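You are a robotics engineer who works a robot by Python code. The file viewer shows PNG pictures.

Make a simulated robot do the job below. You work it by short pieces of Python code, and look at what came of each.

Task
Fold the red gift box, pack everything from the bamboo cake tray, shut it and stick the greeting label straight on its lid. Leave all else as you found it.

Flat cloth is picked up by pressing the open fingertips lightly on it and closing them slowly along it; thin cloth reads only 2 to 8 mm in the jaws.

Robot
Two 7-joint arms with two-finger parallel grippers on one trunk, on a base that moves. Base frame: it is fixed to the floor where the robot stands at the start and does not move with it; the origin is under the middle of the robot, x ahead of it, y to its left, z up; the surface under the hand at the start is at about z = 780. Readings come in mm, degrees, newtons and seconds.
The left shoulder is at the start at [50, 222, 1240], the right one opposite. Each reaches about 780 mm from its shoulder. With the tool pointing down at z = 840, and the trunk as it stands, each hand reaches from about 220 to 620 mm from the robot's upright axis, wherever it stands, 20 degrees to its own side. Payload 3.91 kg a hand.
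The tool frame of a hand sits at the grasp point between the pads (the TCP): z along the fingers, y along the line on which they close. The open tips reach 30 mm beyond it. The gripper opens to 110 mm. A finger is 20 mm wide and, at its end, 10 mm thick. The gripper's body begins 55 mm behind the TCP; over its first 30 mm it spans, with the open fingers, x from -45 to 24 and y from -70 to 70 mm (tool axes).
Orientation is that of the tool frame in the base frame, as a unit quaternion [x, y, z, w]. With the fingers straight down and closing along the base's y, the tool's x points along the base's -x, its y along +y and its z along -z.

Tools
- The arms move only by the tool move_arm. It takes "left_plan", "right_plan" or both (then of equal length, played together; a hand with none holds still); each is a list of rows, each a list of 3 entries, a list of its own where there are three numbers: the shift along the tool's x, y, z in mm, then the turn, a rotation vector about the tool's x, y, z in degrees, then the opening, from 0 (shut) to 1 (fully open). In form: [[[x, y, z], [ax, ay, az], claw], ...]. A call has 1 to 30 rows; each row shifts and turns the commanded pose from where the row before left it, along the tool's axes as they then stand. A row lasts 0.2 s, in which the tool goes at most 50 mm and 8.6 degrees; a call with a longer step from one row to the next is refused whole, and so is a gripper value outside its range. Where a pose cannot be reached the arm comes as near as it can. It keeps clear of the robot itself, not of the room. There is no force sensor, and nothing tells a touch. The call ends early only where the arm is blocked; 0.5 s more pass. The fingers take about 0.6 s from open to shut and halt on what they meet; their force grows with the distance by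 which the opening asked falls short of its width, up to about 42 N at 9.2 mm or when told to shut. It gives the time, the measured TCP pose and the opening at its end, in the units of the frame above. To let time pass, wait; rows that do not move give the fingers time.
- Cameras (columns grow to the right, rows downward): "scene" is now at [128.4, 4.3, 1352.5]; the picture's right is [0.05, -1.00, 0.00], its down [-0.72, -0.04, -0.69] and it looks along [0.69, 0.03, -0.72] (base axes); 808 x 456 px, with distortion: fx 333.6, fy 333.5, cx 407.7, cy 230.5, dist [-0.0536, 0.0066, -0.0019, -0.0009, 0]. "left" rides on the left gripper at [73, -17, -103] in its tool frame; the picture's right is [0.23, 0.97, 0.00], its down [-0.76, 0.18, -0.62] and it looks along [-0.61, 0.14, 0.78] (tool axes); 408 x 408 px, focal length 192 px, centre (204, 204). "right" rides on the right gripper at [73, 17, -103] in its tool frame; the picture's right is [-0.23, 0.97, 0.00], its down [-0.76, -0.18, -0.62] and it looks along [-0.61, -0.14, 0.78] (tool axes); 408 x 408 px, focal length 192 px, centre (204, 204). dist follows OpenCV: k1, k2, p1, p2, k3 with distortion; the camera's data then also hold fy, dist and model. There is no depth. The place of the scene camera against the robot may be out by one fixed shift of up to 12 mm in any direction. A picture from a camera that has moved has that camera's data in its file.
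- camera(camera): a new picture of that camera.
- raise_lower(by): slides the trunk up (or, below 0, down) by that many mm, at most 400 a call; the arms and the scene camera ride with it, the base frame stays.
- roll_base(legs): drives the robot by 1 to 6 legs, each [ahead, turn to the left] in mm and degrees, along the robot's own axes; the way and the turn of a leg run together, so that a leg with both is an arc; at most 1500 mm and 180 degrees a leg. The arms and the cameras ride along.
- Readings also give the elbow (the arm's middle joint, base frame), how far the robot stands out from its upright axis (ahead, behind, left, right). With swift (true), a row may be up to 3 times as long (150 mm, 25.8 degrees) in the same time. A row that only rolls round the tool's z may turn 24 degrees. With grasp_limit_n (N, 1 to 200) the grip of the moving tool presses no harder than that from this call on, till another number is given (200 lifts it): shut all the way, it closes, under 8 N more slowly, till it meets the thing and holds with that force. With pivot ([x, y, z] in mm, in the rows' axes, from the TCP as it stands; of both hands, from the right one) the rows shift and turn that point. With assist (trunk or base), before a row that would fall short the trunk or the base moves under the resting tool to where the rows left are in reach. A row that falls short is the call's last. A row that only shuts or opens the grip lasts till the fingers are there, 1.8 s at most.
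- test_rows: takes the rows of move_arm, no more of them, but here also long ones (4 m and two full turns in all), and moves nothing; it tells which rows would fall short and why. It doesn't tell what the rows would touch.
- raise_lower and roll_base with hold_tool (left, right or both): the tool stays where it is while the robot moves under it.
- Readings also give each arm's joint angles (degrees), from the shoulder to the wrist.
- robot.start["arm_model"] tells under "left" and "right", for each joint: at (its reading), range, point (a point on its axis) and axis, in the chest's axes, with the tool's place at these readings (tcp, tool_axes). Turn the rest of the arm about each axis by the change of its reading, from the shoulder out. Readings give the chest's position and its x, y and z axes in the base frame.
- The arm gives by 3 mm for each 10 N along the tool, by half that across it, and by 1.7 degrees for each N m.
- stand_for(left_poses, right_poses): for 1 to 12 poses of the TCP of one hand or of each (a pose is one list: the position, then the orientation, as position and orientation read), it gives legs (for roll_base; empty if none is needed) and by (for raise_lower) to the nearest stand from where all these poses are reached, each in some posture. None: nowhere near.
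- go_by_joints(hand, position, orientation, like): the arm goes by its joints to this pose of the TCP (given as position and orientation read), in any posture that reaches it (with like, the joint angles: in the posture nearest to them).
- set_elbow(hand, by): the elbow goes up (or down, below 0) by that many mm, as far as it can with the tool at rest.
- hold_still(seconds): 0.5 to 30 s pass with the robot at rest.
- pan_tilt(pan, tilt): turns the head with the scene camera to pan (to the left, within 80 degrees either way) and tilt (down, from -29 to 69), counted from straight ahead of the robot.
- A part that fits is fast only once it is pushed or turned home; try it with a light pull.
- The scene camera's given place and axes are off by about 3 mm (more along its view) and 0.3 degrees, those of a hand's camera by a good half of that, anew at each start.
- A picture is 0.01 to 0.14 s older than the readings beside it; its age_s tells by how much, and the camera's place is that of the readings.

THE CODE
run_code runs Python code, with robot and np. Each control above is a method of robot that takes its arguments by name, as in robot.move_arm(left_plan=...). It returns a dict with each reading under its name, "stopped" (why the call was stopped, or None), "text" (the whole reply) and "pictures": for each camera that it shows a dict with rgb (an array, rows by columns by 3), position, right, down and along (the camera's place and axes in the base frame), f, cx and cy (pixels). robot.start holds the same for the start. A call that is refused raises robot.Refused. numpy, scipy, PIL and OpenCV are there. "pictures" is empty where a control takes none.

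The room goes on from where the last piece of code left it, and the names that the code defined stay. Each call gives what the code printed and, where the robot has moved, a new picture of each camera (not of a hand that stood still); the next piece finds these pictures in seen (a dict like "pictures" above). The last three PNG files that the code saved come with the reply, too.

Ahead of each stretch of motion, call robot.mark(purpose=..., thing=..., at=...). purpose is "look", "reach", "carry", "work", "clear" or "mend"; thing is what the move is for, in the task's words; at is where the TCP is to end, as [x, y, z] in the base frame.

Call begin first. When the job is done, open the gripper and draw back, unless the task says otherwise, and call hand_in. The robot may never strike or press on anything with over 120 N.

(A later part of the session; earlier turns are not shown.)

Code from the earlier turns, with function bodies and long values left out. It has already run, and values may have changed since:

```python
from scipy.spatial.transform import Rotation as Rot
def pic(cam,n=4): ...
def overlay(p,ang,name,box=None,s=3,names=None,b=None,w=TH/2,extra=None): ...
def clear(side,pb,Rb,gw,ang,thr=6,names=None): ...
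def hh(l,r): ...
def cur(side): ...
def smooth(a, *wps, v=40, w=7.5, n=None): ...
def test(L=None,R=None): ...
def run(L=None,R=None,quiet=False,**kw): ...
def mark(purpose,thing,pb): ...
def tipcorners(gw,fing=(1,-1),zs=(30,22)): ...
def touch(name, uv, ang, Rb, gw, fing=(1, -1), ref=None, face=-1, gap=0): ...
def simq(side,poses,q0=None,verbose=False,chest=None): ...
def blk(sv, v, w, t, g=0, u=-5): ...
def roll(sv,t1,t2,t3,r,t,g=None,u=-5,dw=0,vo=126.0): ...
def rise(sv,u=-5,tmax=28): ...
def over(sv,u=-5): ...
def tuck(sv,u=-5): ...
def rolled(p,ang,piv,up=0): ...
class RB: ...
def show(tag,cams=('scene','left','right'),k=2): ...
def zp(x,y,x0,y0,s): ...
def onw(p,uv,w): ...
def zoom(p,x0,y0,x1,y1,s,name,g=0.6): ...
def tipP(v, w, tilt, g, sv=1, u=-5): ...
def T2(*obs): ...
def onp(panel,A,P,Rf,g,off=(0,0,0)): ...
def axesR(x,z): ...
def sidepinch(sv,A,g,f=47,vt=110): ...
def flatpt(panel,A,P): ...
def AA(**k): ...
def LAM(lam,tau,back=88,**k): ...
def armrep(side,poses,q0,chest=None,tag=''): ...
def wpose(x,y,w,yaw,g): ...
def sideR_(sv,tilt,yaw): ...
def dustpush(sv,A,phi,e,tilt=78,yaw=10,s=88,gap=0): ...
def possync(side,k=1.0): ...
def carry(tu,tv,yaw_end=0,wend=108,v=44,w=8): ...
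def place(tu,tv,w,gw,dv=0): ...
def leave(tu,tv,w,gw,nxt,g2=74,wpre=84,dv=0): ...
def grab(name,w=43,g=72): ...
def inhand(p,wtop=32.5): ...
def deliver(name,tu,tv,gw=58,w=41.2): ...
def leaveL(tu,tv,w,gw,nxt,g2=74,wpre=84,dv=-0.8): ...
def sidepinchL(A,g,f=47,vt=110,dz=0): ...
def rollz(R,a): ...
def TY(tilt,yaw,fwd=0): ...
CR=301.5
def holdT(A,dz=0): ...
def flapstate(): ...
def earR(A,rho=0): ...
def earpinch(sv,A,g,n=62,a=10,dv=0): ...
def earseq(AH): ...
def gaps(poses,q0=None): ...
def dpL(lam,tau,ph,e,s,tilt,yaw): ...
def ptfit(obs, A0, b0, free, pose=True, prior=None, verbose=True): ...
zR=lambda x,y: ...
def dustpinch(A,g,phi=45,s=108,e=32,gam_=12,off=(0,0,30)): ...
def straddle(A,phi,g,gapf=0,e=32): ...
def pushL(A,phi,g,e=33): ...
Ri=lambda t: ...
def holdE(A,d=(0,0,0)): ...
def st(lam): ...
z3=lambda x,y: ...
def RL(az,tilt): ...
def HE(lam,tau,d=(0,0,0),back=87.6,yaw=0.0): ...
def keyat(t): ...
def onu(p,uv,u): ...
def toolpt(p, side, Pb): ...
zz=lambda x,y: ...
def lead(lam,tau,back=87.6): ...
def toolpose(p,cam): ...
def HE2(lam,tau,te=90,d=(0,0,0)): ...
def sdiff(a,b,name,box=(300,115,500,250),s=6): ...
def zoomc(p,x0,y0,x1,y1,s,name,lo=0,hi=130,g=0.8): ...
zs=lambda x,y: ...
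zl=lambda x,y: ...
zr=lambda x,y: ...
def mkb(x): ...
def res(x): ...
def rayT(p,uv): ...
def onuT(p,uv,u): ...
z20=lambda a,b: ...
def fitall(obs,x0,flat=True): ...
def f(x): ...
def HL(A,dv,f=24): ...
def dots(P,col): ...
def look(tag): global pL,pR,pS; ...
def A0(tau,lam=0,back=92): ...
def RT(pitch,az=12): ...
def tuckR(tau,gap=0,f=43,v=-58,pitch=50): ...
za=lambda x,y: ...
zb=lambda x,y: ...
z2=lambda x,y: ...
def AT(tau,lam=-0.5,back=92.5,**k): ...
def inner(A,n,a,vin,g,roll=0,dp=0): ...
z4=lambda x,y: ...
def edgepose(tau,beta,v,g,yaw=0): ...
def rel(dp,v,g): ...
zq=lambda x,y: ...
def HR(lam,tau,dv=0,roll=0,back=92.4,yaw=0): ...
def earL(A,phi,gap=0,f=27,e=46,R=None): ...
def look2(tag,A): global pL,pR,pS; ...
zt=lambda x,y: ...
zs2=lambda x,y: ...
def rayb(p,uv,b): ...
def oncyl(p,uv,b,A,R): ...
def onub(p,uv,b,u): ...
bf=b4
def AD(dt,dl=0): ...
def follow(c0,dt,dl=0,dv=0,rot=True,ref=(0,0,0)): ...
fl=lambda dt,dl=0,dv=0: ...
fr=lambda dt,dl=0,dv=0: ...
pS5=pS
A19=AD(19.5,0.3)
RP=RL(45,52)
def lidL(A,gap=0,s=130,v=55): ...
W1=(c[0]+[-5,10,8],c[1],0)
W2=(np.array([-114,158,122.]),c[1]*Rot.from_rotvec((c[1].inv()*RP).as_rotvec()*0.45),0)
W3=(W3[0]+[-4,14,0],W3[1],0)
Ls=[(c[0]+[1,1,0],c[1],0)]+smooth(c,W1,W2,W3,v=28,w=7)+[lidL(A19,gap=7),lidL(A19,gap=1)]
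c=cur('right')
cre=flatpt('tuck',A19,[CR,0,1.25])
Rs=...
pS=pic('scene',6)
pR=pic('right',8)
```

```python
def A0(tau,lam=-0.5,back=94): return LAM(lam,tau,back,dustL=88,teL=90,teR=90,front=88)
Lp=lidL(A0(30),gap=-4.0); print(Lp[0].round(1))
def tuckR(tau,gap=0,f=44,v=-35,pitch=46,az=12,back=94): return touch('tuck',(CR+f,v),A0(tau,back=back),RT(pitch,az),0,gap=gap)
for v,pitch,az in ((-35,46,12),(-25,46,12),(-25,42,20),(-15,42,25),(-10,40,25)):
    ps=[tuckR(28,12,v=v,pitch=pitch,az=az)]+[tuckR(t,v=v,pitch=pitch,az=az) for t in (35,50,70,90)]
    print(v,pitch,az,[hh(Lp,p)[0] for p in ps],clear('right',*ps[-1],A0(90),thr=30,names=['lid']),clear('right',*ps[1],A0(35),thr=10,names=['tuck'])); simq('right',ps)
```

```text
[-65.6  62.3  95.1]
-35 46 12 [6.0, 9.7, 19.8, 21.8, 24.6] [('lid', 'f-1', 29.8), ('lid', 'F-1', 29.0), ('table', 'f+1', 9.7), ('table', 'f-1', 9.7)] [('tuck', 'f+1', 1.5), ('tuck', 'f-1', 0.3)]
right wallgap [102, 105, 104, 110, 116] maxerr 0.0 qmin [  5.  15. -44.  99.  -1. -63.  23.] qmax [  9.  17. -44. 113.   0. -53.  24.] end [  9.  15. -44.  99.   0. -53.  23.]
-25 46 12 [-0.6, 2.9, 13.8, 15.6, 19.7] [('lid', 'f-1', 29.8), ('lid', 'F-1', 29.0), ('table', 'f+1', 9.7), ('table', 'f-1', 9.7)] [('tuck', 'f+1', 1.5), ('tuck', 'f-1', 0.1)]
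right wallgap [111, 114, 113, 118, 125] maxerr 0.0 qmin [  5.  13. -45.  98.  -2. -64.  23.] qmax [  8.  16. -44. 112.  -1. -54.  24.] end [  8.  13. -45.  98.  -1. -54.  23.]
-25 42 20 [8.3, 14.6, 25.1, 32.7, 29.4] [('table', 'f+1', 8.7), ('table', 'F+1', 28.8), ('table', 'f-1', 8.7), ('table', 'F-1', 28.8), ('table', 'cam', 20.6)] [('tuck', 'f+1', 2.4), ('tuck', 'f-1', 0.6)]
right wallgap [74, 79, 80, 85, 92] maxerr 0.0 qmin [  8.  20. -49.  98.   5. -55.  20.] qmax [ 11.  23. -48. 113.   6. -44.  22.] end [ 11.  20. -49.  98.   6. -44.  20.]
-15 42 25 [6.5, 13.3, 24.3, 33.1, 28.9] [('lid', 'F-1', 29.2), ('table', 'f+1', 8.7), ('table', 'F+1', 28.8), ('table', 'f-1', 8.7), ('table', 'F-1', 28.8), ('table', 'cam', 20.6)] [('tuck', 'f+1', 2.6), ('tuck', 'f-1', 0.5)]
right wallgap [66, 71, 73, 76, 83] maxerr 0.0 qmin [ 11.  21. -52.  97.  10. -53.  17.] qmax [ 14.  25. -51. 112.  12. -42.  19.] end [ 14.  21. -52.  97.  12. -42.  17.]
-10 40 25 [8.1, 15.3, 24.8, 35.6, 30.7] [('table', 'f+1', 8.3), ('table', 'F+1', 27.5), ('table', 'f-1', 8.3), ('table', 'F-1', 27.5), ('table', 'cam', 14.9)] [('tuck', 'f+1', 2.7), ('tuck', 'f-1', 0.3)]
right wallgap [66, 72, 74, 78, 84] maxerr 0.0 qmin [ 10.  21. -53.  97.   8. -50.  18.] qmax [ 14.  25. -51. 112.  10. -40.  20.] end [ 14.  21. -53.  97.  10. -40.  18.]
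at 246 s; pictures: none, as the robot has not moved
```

```python
def tuckR(tau,gap=0,f=41,v=-35,pitch=42,az=20,back=94): return touch('tuck',(CR+f,v),A0(tau,back=back),RT(pitch,az),0,gap=gap)
c=cur('right'); S=tuckR(27,10)
W1=(np.array([-200,-98,98.]),c[1]*Rot.from_rotvec((c[1].inv()*S[1]).as_rotvec()*0.4),0)
W2=(np.array([-168,-62,96.]),S[1],0)
Rs=smooth(c,W1,W2,S,v=26,w=7); n=len(Rs); Ls=[]
lam_now=180-A19['back']-A19['lid']
for i in range(n):
    t=min(1,(i+1)/4); A=A0(29,lam=lam_now+(-0.5-lam_now)*t,back=96-2*t); Ls.append(lidL(A,gap=1-5.5*t**2))
    print(Rs[i][0].round(),clear('right',*Rs[i],A0(25,lam=lam_now+(-0.5-lam_now)*t),thr=15,names=['tuck','teR']),hh(Ls[-1],Rs[i]))
arc=[tuckR(t) for t in (34,44,54,64,73,81,86)]
simq('right',Rs+arc)
if 'every row' in test(Ls,Rs+arc):
    mark('work','lid of the gift box',Ls[-1][0]); run(Ls,Rs)
pS=pic('scene',6); pR=pic('right',8); A=A0(29)
overlay(pS,A,'c3_40c.png',(300,105,520,260),6,names=['lid','tuck','spineL','spineR'],w=0);
overlay(dict(pR,rgb=(255*(pR['rgb']/255)**0.5).astype('uint8')),A,'c3_40b.png',(90,80,408,240),4,names=['front','tuck','sideR'],w=1.25);
```

```text
[-201. -103.   95.] [] (102.7, 'cam', 'body')
[-195.  -90.   98.] [] (86.4, 'cam', 'body')
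[-178.  -72.   97.] [] (60.5, 'cam', 'body')
[-161.  -54.   94.] [] (33.9, 'cam', 'body')
[-143.  -36.   87.] [('tuck', 'f+1', 10.1), ('tuck', 'f-1', 8.7)] (15.4, 'cam', 'body')
right wallgap [42, 28, 30, 43, 66, 71, 72, 72, 74, 77, 80, 82] maxerr 0.1 qmin [-15.  22. -49. 100. -16. -54.  20.] qmax [ 11.  32. -34. 124.   9. -40.  35.] end [ 11.  22. -49. 100.   8. -44.  20.]
test 12 rows: every row is in reach
left meas [-61.9  62.1 100.1] err [ 3.7 -0.2  5.5] rot [-0.5 -1.7  0.4] w 0.0 q [  5.   4. -18. 108.  11. -72.  80.] elbow [244. 315. 940.]
right meas [-141.8  -36.4   85.5] err [ 0.8 -0.6 -1.4] rot [-0.3 -0.1 -0.2] w 0.1 q [  9.  24. -47. 112.   7. -54.  21.] elbow [ 213. -251.  962.]
clock 248.0 chest [134.4, 87.4, 1236.9]
at 248 s; pictures: scene, right, left, c3_40c.png, c3_40b.png
```

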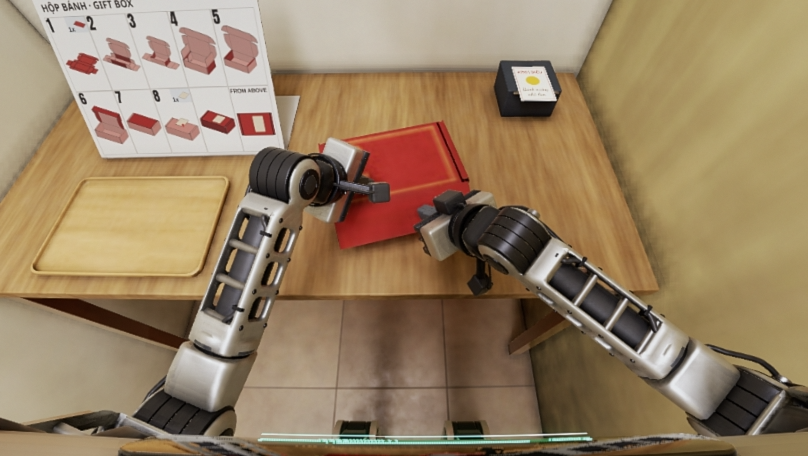

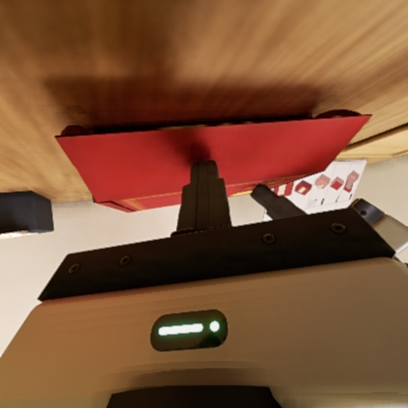

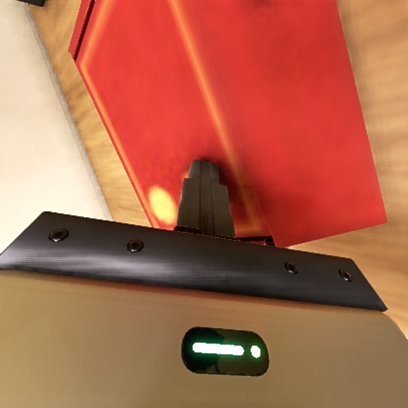

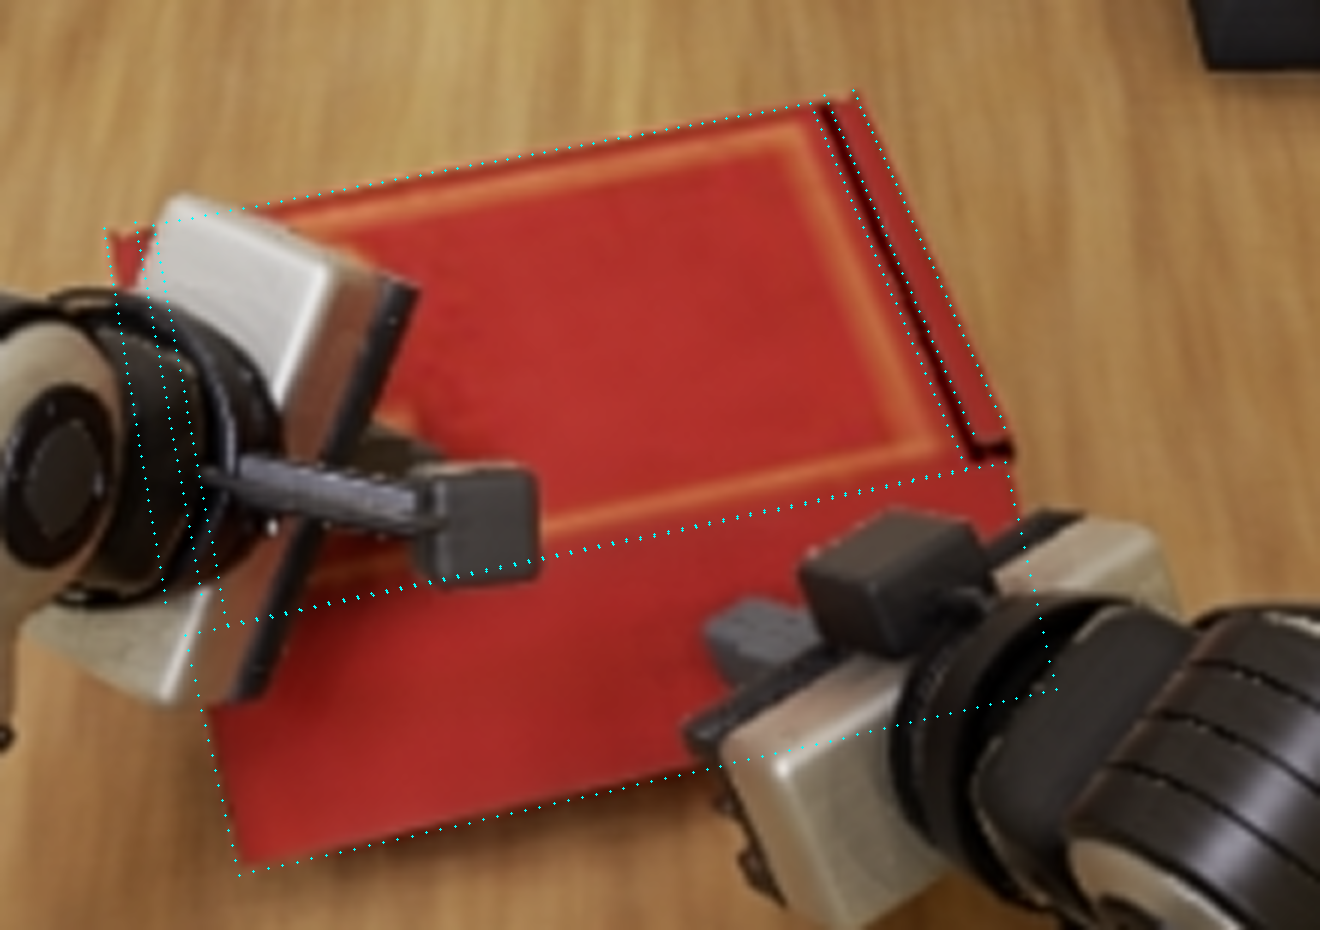

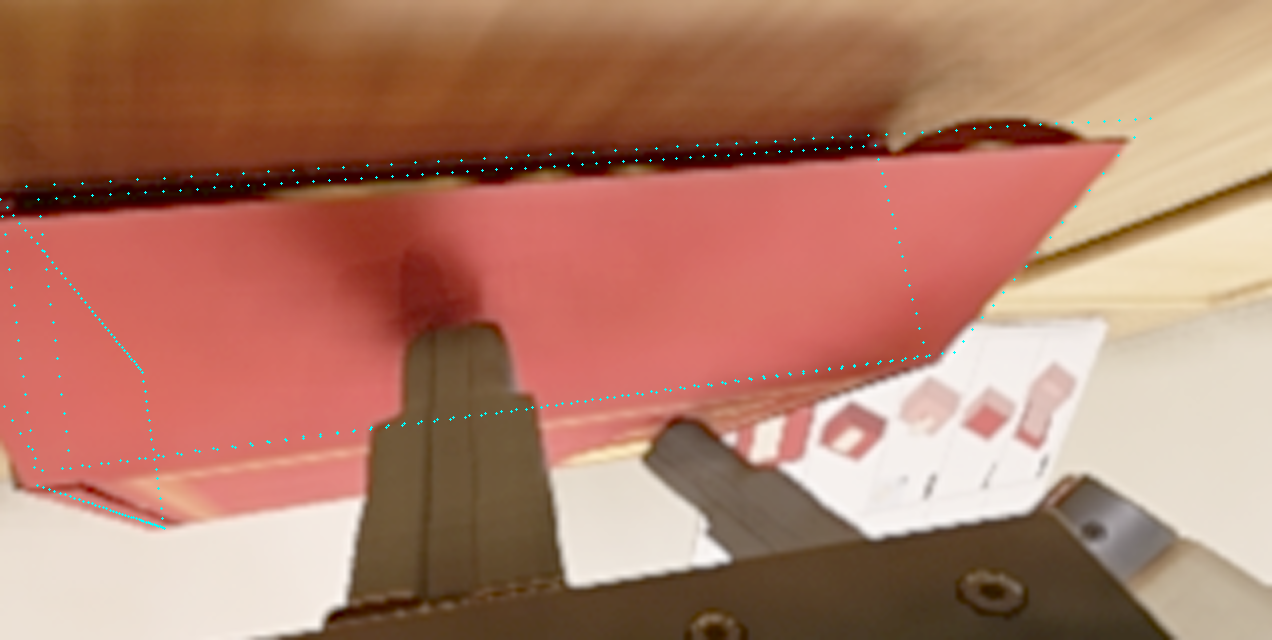

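```python
arc=[tuckR(t) for t in (30,39,48,57,66,74,81,86)]
mark('work','tuck flap of the gift box',arc[-1][0]); run(None,arc)
pS=pic('scene',6); pR=pic('right',8); pL=pic('left',8); A=A0(86)
overlay(pS,A,'c3_41c.png',(300,105,520,260),6,names=['lid','tuck','spineL','spineR'],w=0);
overlay(dict(pR,rgb=(255*(pR['rgb']/255)**0.5).astype('uint8')),A,'c3_41b.png',(60,80,408,240),4,names=['tuck','sideR'],w=0);
overlay(pL,A,'c3_41a.png',(0,0,408,300),3,names=['tuck','lid'],w=0);
```

```text
left meas [-62.5  61.7  99.1] err [ 3.1 -0.6  4.5] rot [-0.5 -1.5  0.4] w 0.0 q [  5.   3. -18. 107.  11. -72.  80.] elbow [249. 310. 944.]
right meas [-122.   -36.7   43.6] err [-3.4  0.6  4.1] rot [ 0.1 -1.  -0.1] w 0.1 q [ 11.  22. -49. 100.   6. -44.  21.] elbow [ 224. -239.  964.]
clock 250.0 chest [133.7, 88.0, 1237.0]
at 250 s; pictures: scene, right, c3_41c.png, c3_41b.png, c3_41a.png
```

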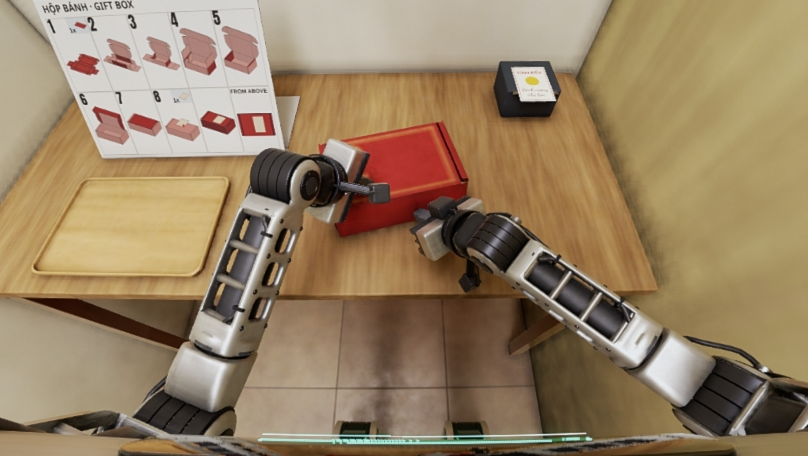

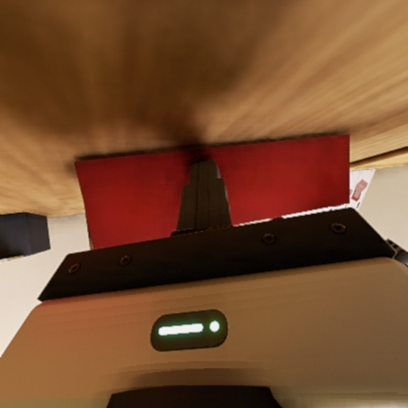

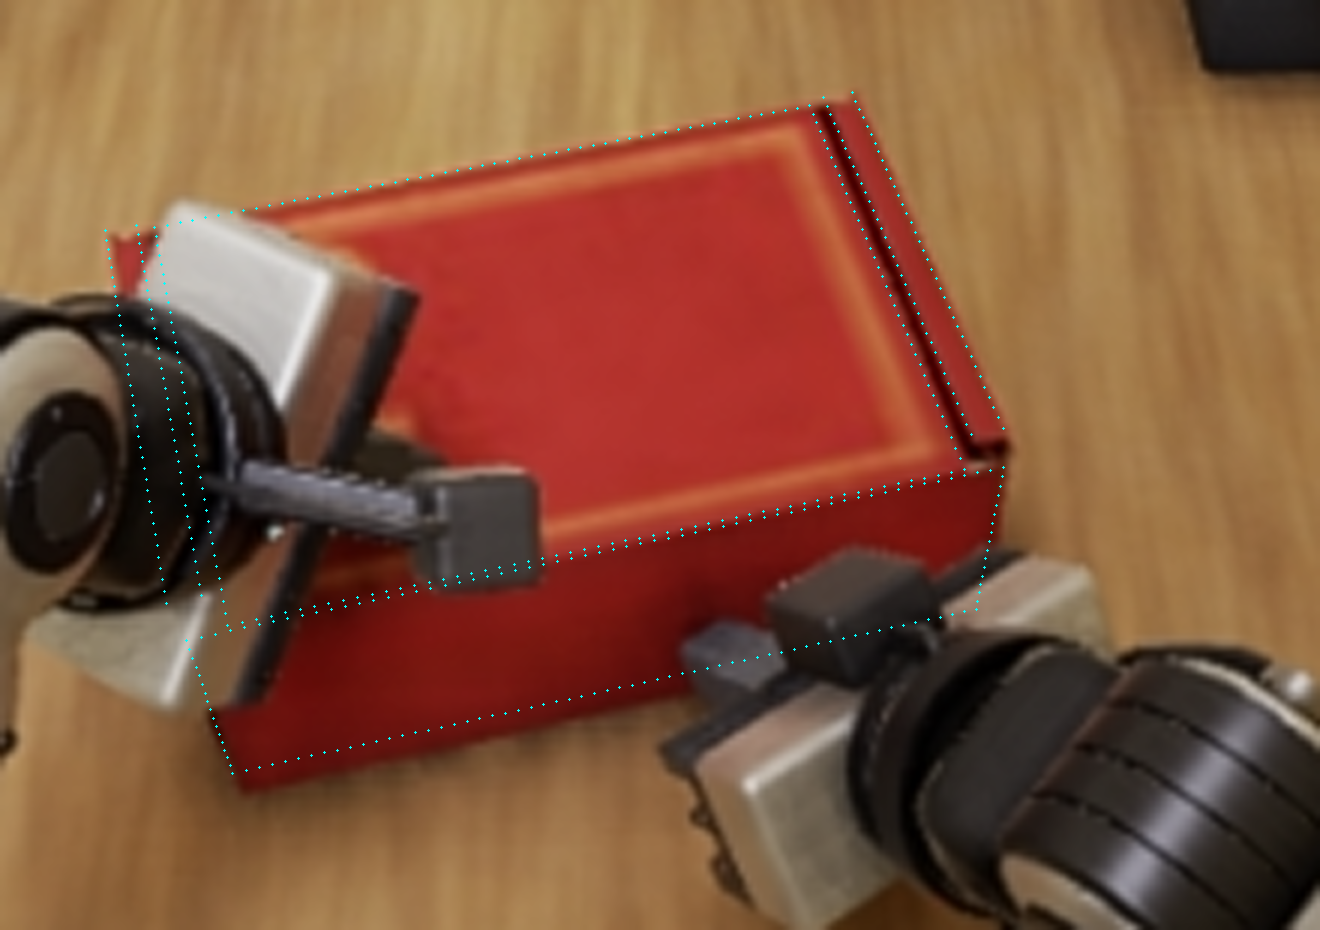

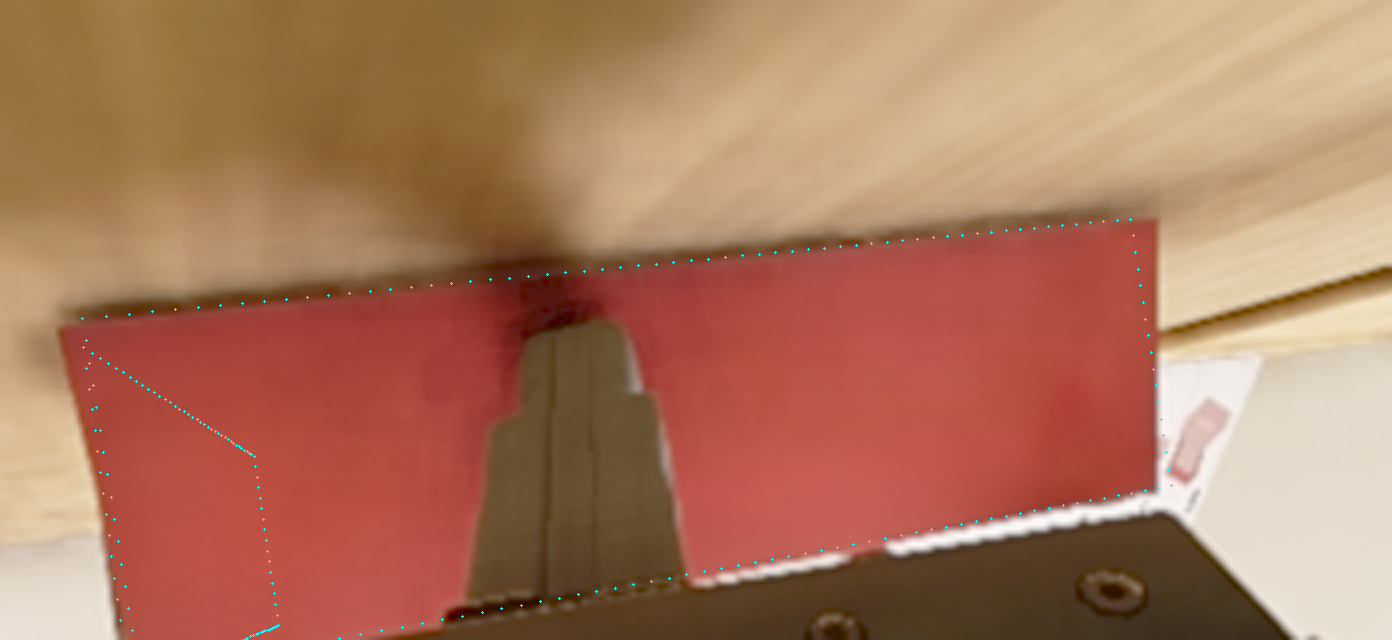

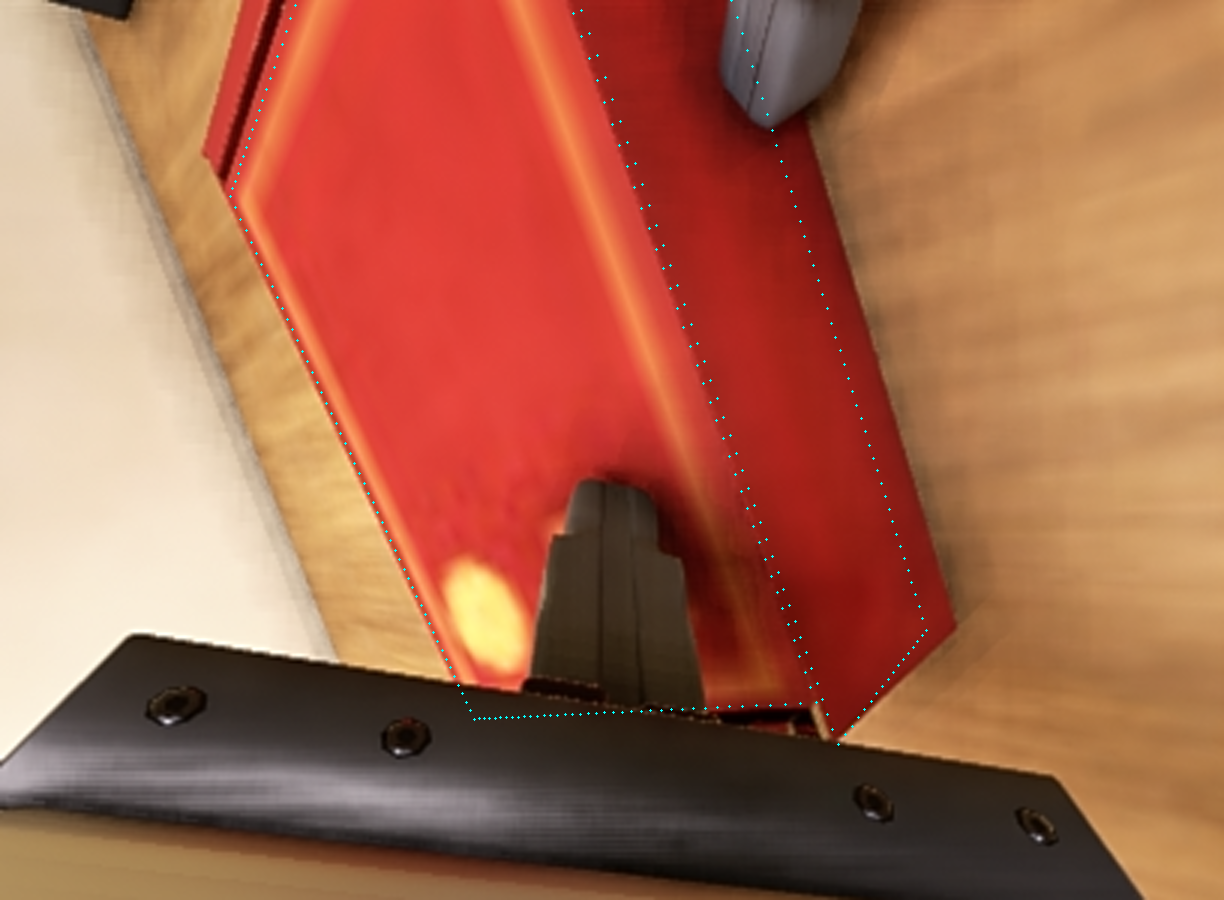

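```python
z4b=lambda x,y: zp(x,y,60,80,4); z3=lambda x,y: zp(x,y,0,0,3)
obs=[(pS,'sideL',(78,194,0),zs2(110,236)),(pS,'sideR',(78,-194,0),zs2(857,94)),(pS,'sideR',(-78,-194,0),zs2(1010,440)),(pS,'tuck',(301.5,-121.5,0),zs2(1006,468)),(pS,'lid',(144,-109,0),zs2(818,106)),(pS,'tuck',(369,121.5,0),zs2(243,795)),
(pR,'tuck',(369,-121.5,0),z4b(58,327)),(pR,'tuck',(369,121.5,0),z4b(1157,217)),(pR,'tuck',(301.5,121.5,0),z4b(1155,490)),
(pL,'tuck',(369,121.5,0),z3(957,622)),(pL,'tuck',(301.5,121.5,0),z3(835,742)),(pL,'sideR',(78,-194,0),z3(205,155))]
b5,A5=ptfit(obs,A0(78),bf,['back','lid','tuck'],prior=lambda A:[(A['back']-93.5)*0.3]); print(180-A5['back']-A5['lid'],flatpt('tuck',A5,[369,0,0]).round(1),flatpt('tuck',A5,[CR,0,1.25]).round(1))
print(T2((pR,*z4b(1157,217)),(pL,*z3(957,622)),(pS,*zs2(243,795))))
```

```text
[-2.75 -1.26  0.39 90.53 89.83 78.13] [[-1.1, -0.9], [-0.3, -1.1], [1.5, 0.3], [0.4, -1.7], [-1.6, -1.3], [-0.6, -0.7], [-1.4, -1.0], [0.8, -0.5], [2.6, -0.2], [-1.4, 1.2], [-0.8, -0.5], [-0.7, -0.4]]
-0.3631657655765679 [-94.8   0.    2.4] [-80.1   0.   68.3]
(array([-99.6, 118.4,   2.8]), array([0.9, 0.3, 0.6]))
at 250 s; pictures: none, as the robot has not moved
```

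```python
c=cur('right'); Rs=[(c[0]+[4,0,1.5],c[1],0),(c[0]+[8,0,2.5],c[1],0),(c[0]+[10.5,0,3],c[1],0)]
pS5=pS
mark('work','tuck flap of the gift box',Rs[-1][0]); run(None,Rs)
pS=pic('scene',6); pR=pic('right',8); pL=pic('left',8); A=dict(A5,tuck=90)
overlay(pS,A,'c3_42c.png',(300,105,520,260),6,names=['lid','tuck','spineL','spineR'],w=0,b=b5);
overlay(dict(pR,rgb=(255*(pR['rgb']/255)**0.5).astype('uint8')),A,'c3_42b.png',(60,80,408,240),4,names=['tuck'],w=0,b=b5);
overlay(pL,A,'c3_42a.png',(0,0,408,300),3,names=['tuck','lid'],w=0,b=b5);
```

```text
left meas [-60.9  60.8  99.5] err [ 4.7 -1.5  4.9] rot [-0.5 -1.7  0.5] w 0.0 q [  5.   3. -18. 107.  11. -72.  80.] elbow [249. 314. 942.]
right meas [-112.7  -38.    42.7] err [-4.6 -0.8  0.2] rot [ 0.  -0.2 -0.1] w 0.1 q [ 12.  21. -49.  99.   8. -44.  20.] elbow [ 233. -239.  966.]
clock 250.9 chest [132.3, 86.8, 1237.6]
at 251 s; pictures: scene, right, c3_42c.png, c3_42b.png, c3_42a.png
```

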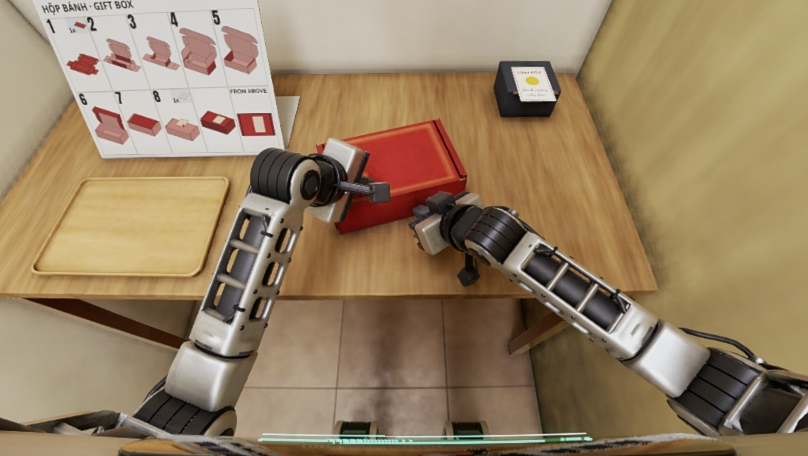

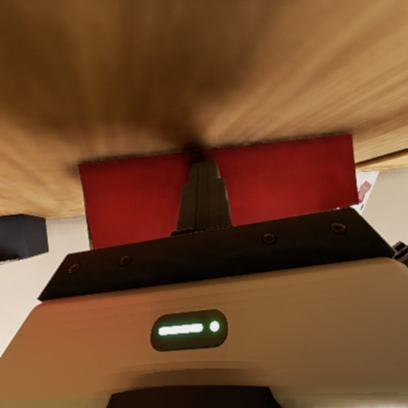

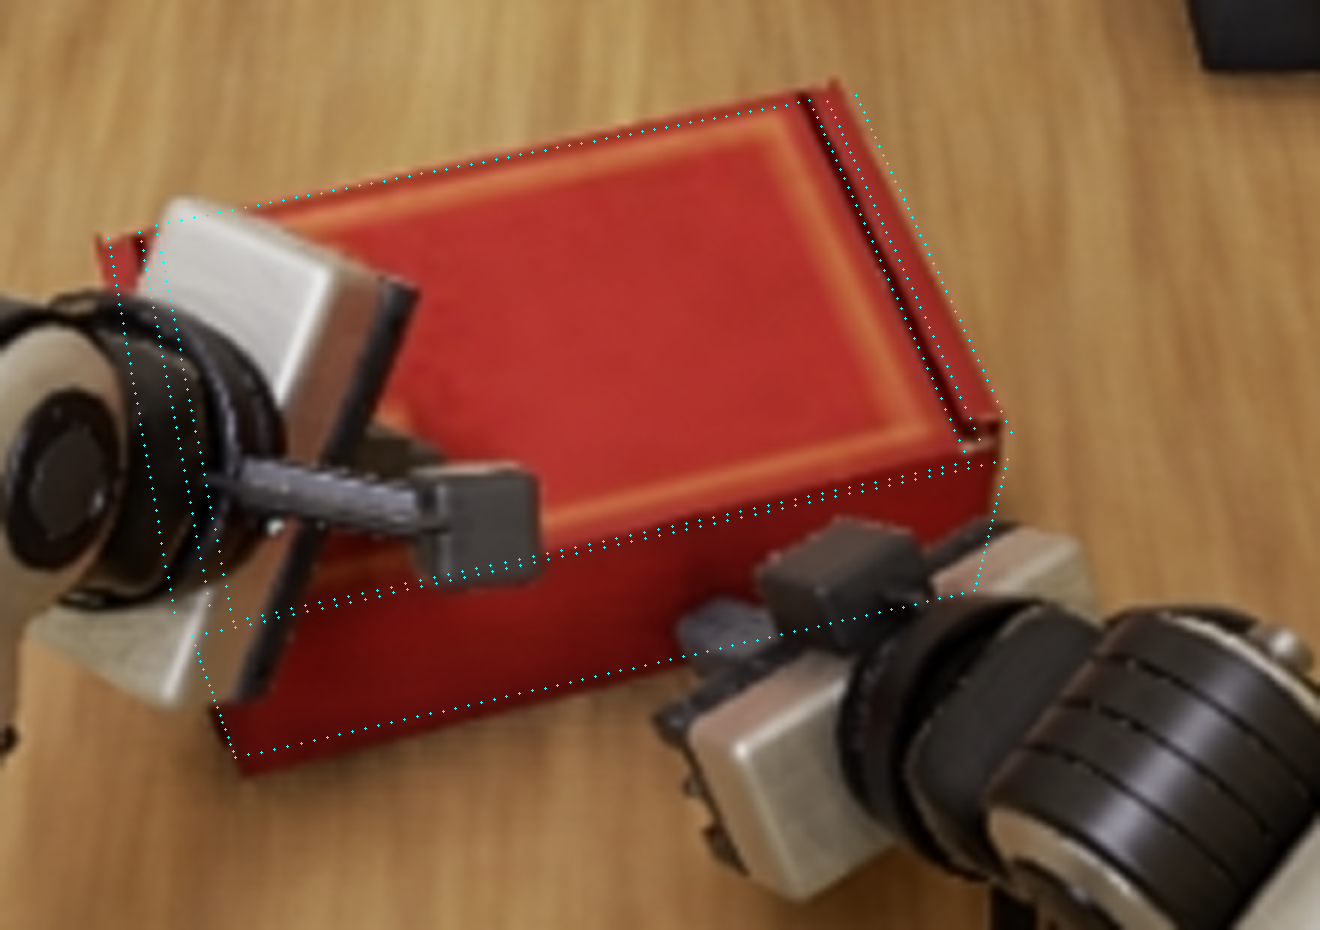

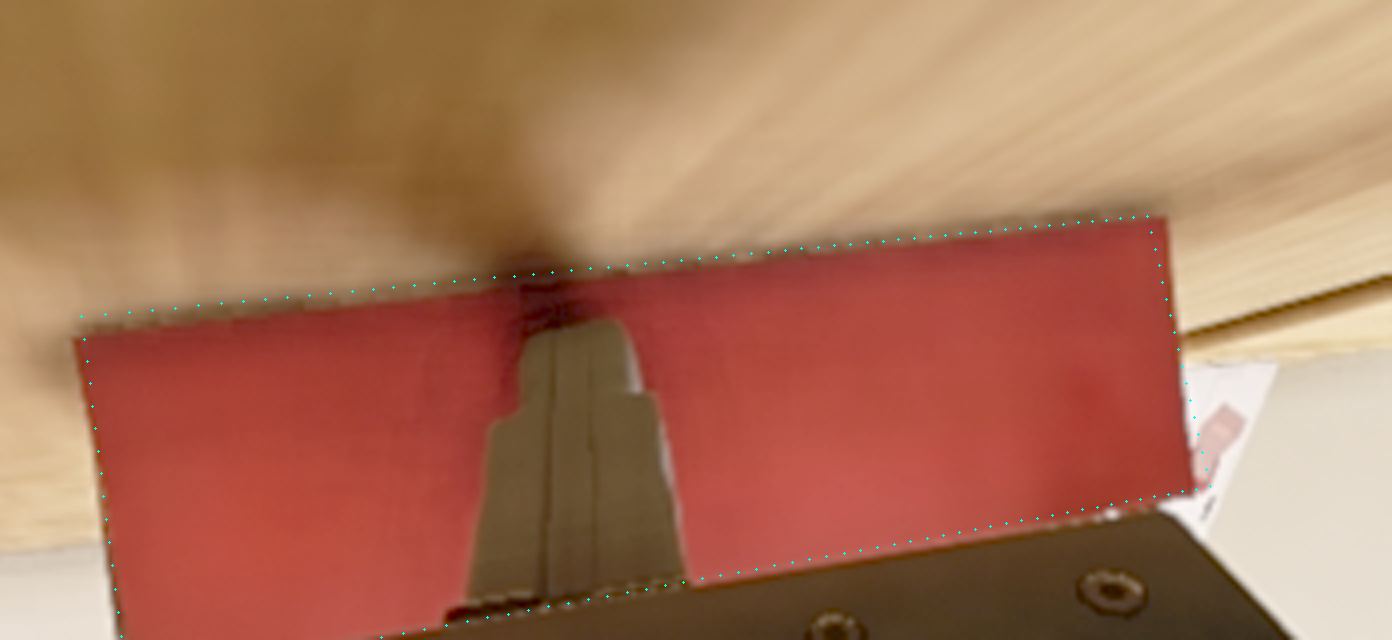

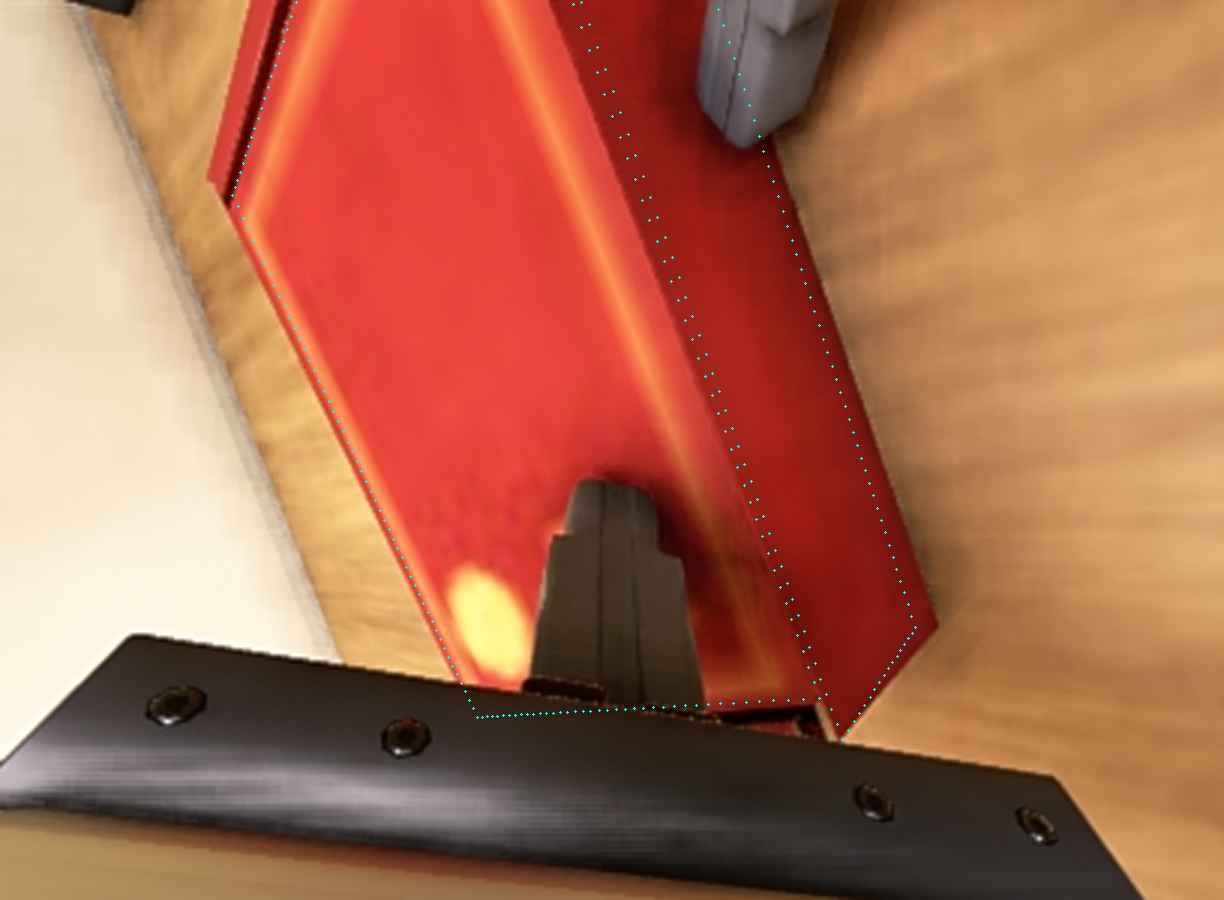

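```python
obs=[(pS,'sideL',(78,194,0),zs2(95,237)),(pS,'sideR',(78,-194,0),zs2(836,80)),(pS,'sideR',(-78,-194,0),zs2(1001,419)),(pS,'tuck',(301.5,-121.5,0),zs2(998,452)),(pS,'lid',(144,-109,0),zs2(797,93)),(pS,'tuck',(369,121.5,0),zs2(243,776)),
(pR,'tuck',(369,-121.5,0),z4b(75,340)),(pR,'tuck',(369,121.5,0),z4b(1165,216)),(pR,'tuck',(301.5,121.5,0),z4b(1196,492)),
(pL,'tuck',(369,121.5,0),z3(937,622)),(pL,'tuck',(301.5,121.5,0),z3(838,742)),(pL,'sideR',(78,-194,0),z3(210,180))]
b6,A6=ptfit(obs,A0(85),b5,['back','lid','tuck'],prior=lambda A:[(A['back']-93.5)*0.3]); print(180-A6['back']-A6['lid'],flatpt('tuck',A6,[369,0,0]).round(1),flatpt('tuck',A6,[CR,0,1.25]).round(1),b6.yaw)
zoom(pL,225,215,305,260,14,'c3_43a.png',0.55); zoom(pS,440,160,480,205,22,'c3_43b.png',0.6)
```

```text
[ 5.04  1.21  1.74 91.17 88.75 84.48] [[-0.6, -1.2], [0.2, -1.4], [1.9, -0.1], [1.0, -2.9], [-0.9, -1.4], [-0.5, -1.0], [-0.2, -1.8], [1.2, -0.3], [2.4, 0.1], [-1.2, 1.0], [-0.6, -1.0], [-0.5, -0.7]]
0.08161707678146968 [-88.7   0.    2.4] [-80.9   0.   69.5] 12.133972995480653
at 251 s; pictures: c3_43a.png, c3_43b.png
```

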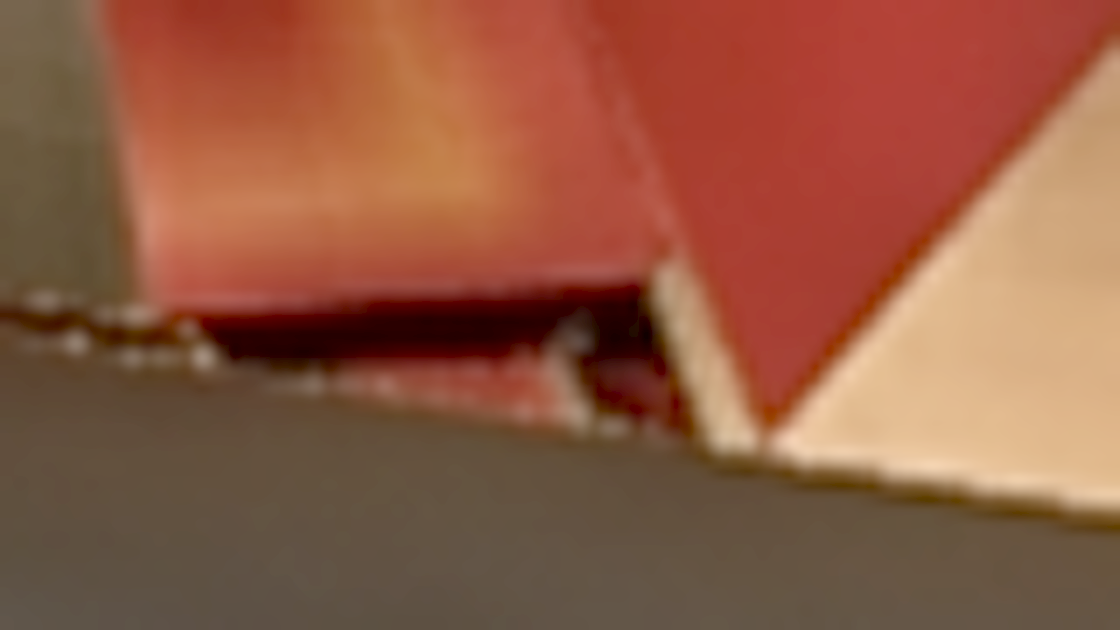

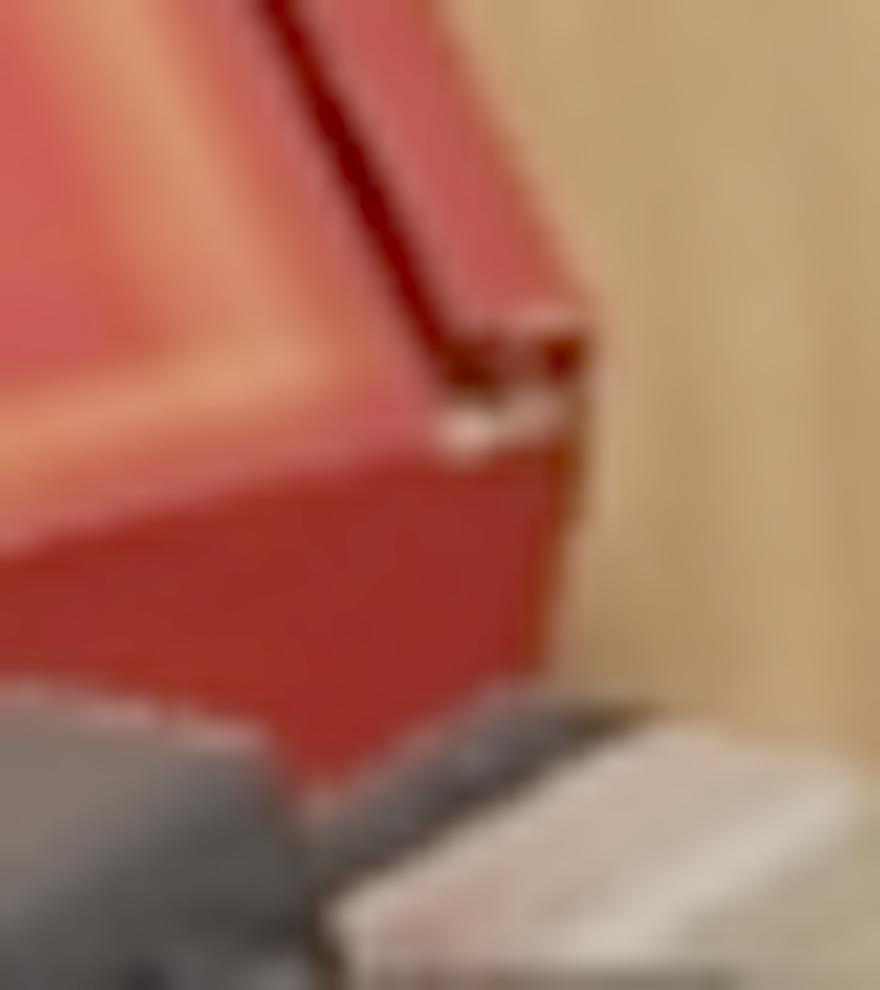

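```python
bf=b6; c=cur('right'); l=cur('left'); print(c[0].round(1),l[0].round(1))
Ls=[(l[0]+[0,0,-2.5],l[1],0)]*2+[(l[0]+[-1,0,-2.5],l[1],0)]*3
Rs=[(c[0]+[-1,0,-3],c[1],0),(c[0]+[0,0,-4.5],c[1],0),(c[0]+[3,0,-4.5],c[1],0),(c[0]+[6,0,-4.5],c[1],0),(c[0]+[8,0,-4.5],c[1],0)]
print(clear('right',*Rs[-1],A6,names=['lid'],thr=25))
mark('work','tuck flap of the gift box',Rs[-1][0]); run(Ls,Rs)
pS=pic('scene',6); pR=pic('right',8); pL=pic('left',8); A=dict(A6,tuck=90)
overlay(pS,A,'c3_44c.png',(300,105,520,260),6,names=['lid','tuck','spineL','spineR'],w=0);
overlay(dict(pR,rgb=(255*(pR['rgb']/255)**0.5).astype('uint8')),A,'c3_44b.png',(60,80,408,240),4,names=['tuck'],w=0);
overlay(pL,A,'c3_44a.png',(0,0,408,300),3,names=['tuck','lid'],w=0);
```

```text
[-111.7  -33.1   42.5] [-65.6  64.8  94.6]
[('lid', 'F-1', 24.4), ('table', 'f+1', 10.5), ('table', 'f-1', 10.5), ('table', 'cam', 22.4)]
left meas [-60.5  63.2  99.1] err [ 6.1 -1.6  7. ] rot [-0.7 -2.2  0.7] w 0.0 q [  4.   3. -18. 107.  11. -71.  80.] elbow [247. 312. 942.]
right meas [-107.9  -33.8   38.4] err [-4.2 -0.7  0.4] rot [-0.1 -0.4 -0.1] w 0.1 q [ 14.  20. -49.  96.   9. -43.  20.] elbow [ 240. -232.  965.]
clock 252.3 chest [132.3, 86.8, 1237.6]
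at 252 s; pictures: scene, right, c3_44c.png, c3_44b.png, c3_44a.png
```

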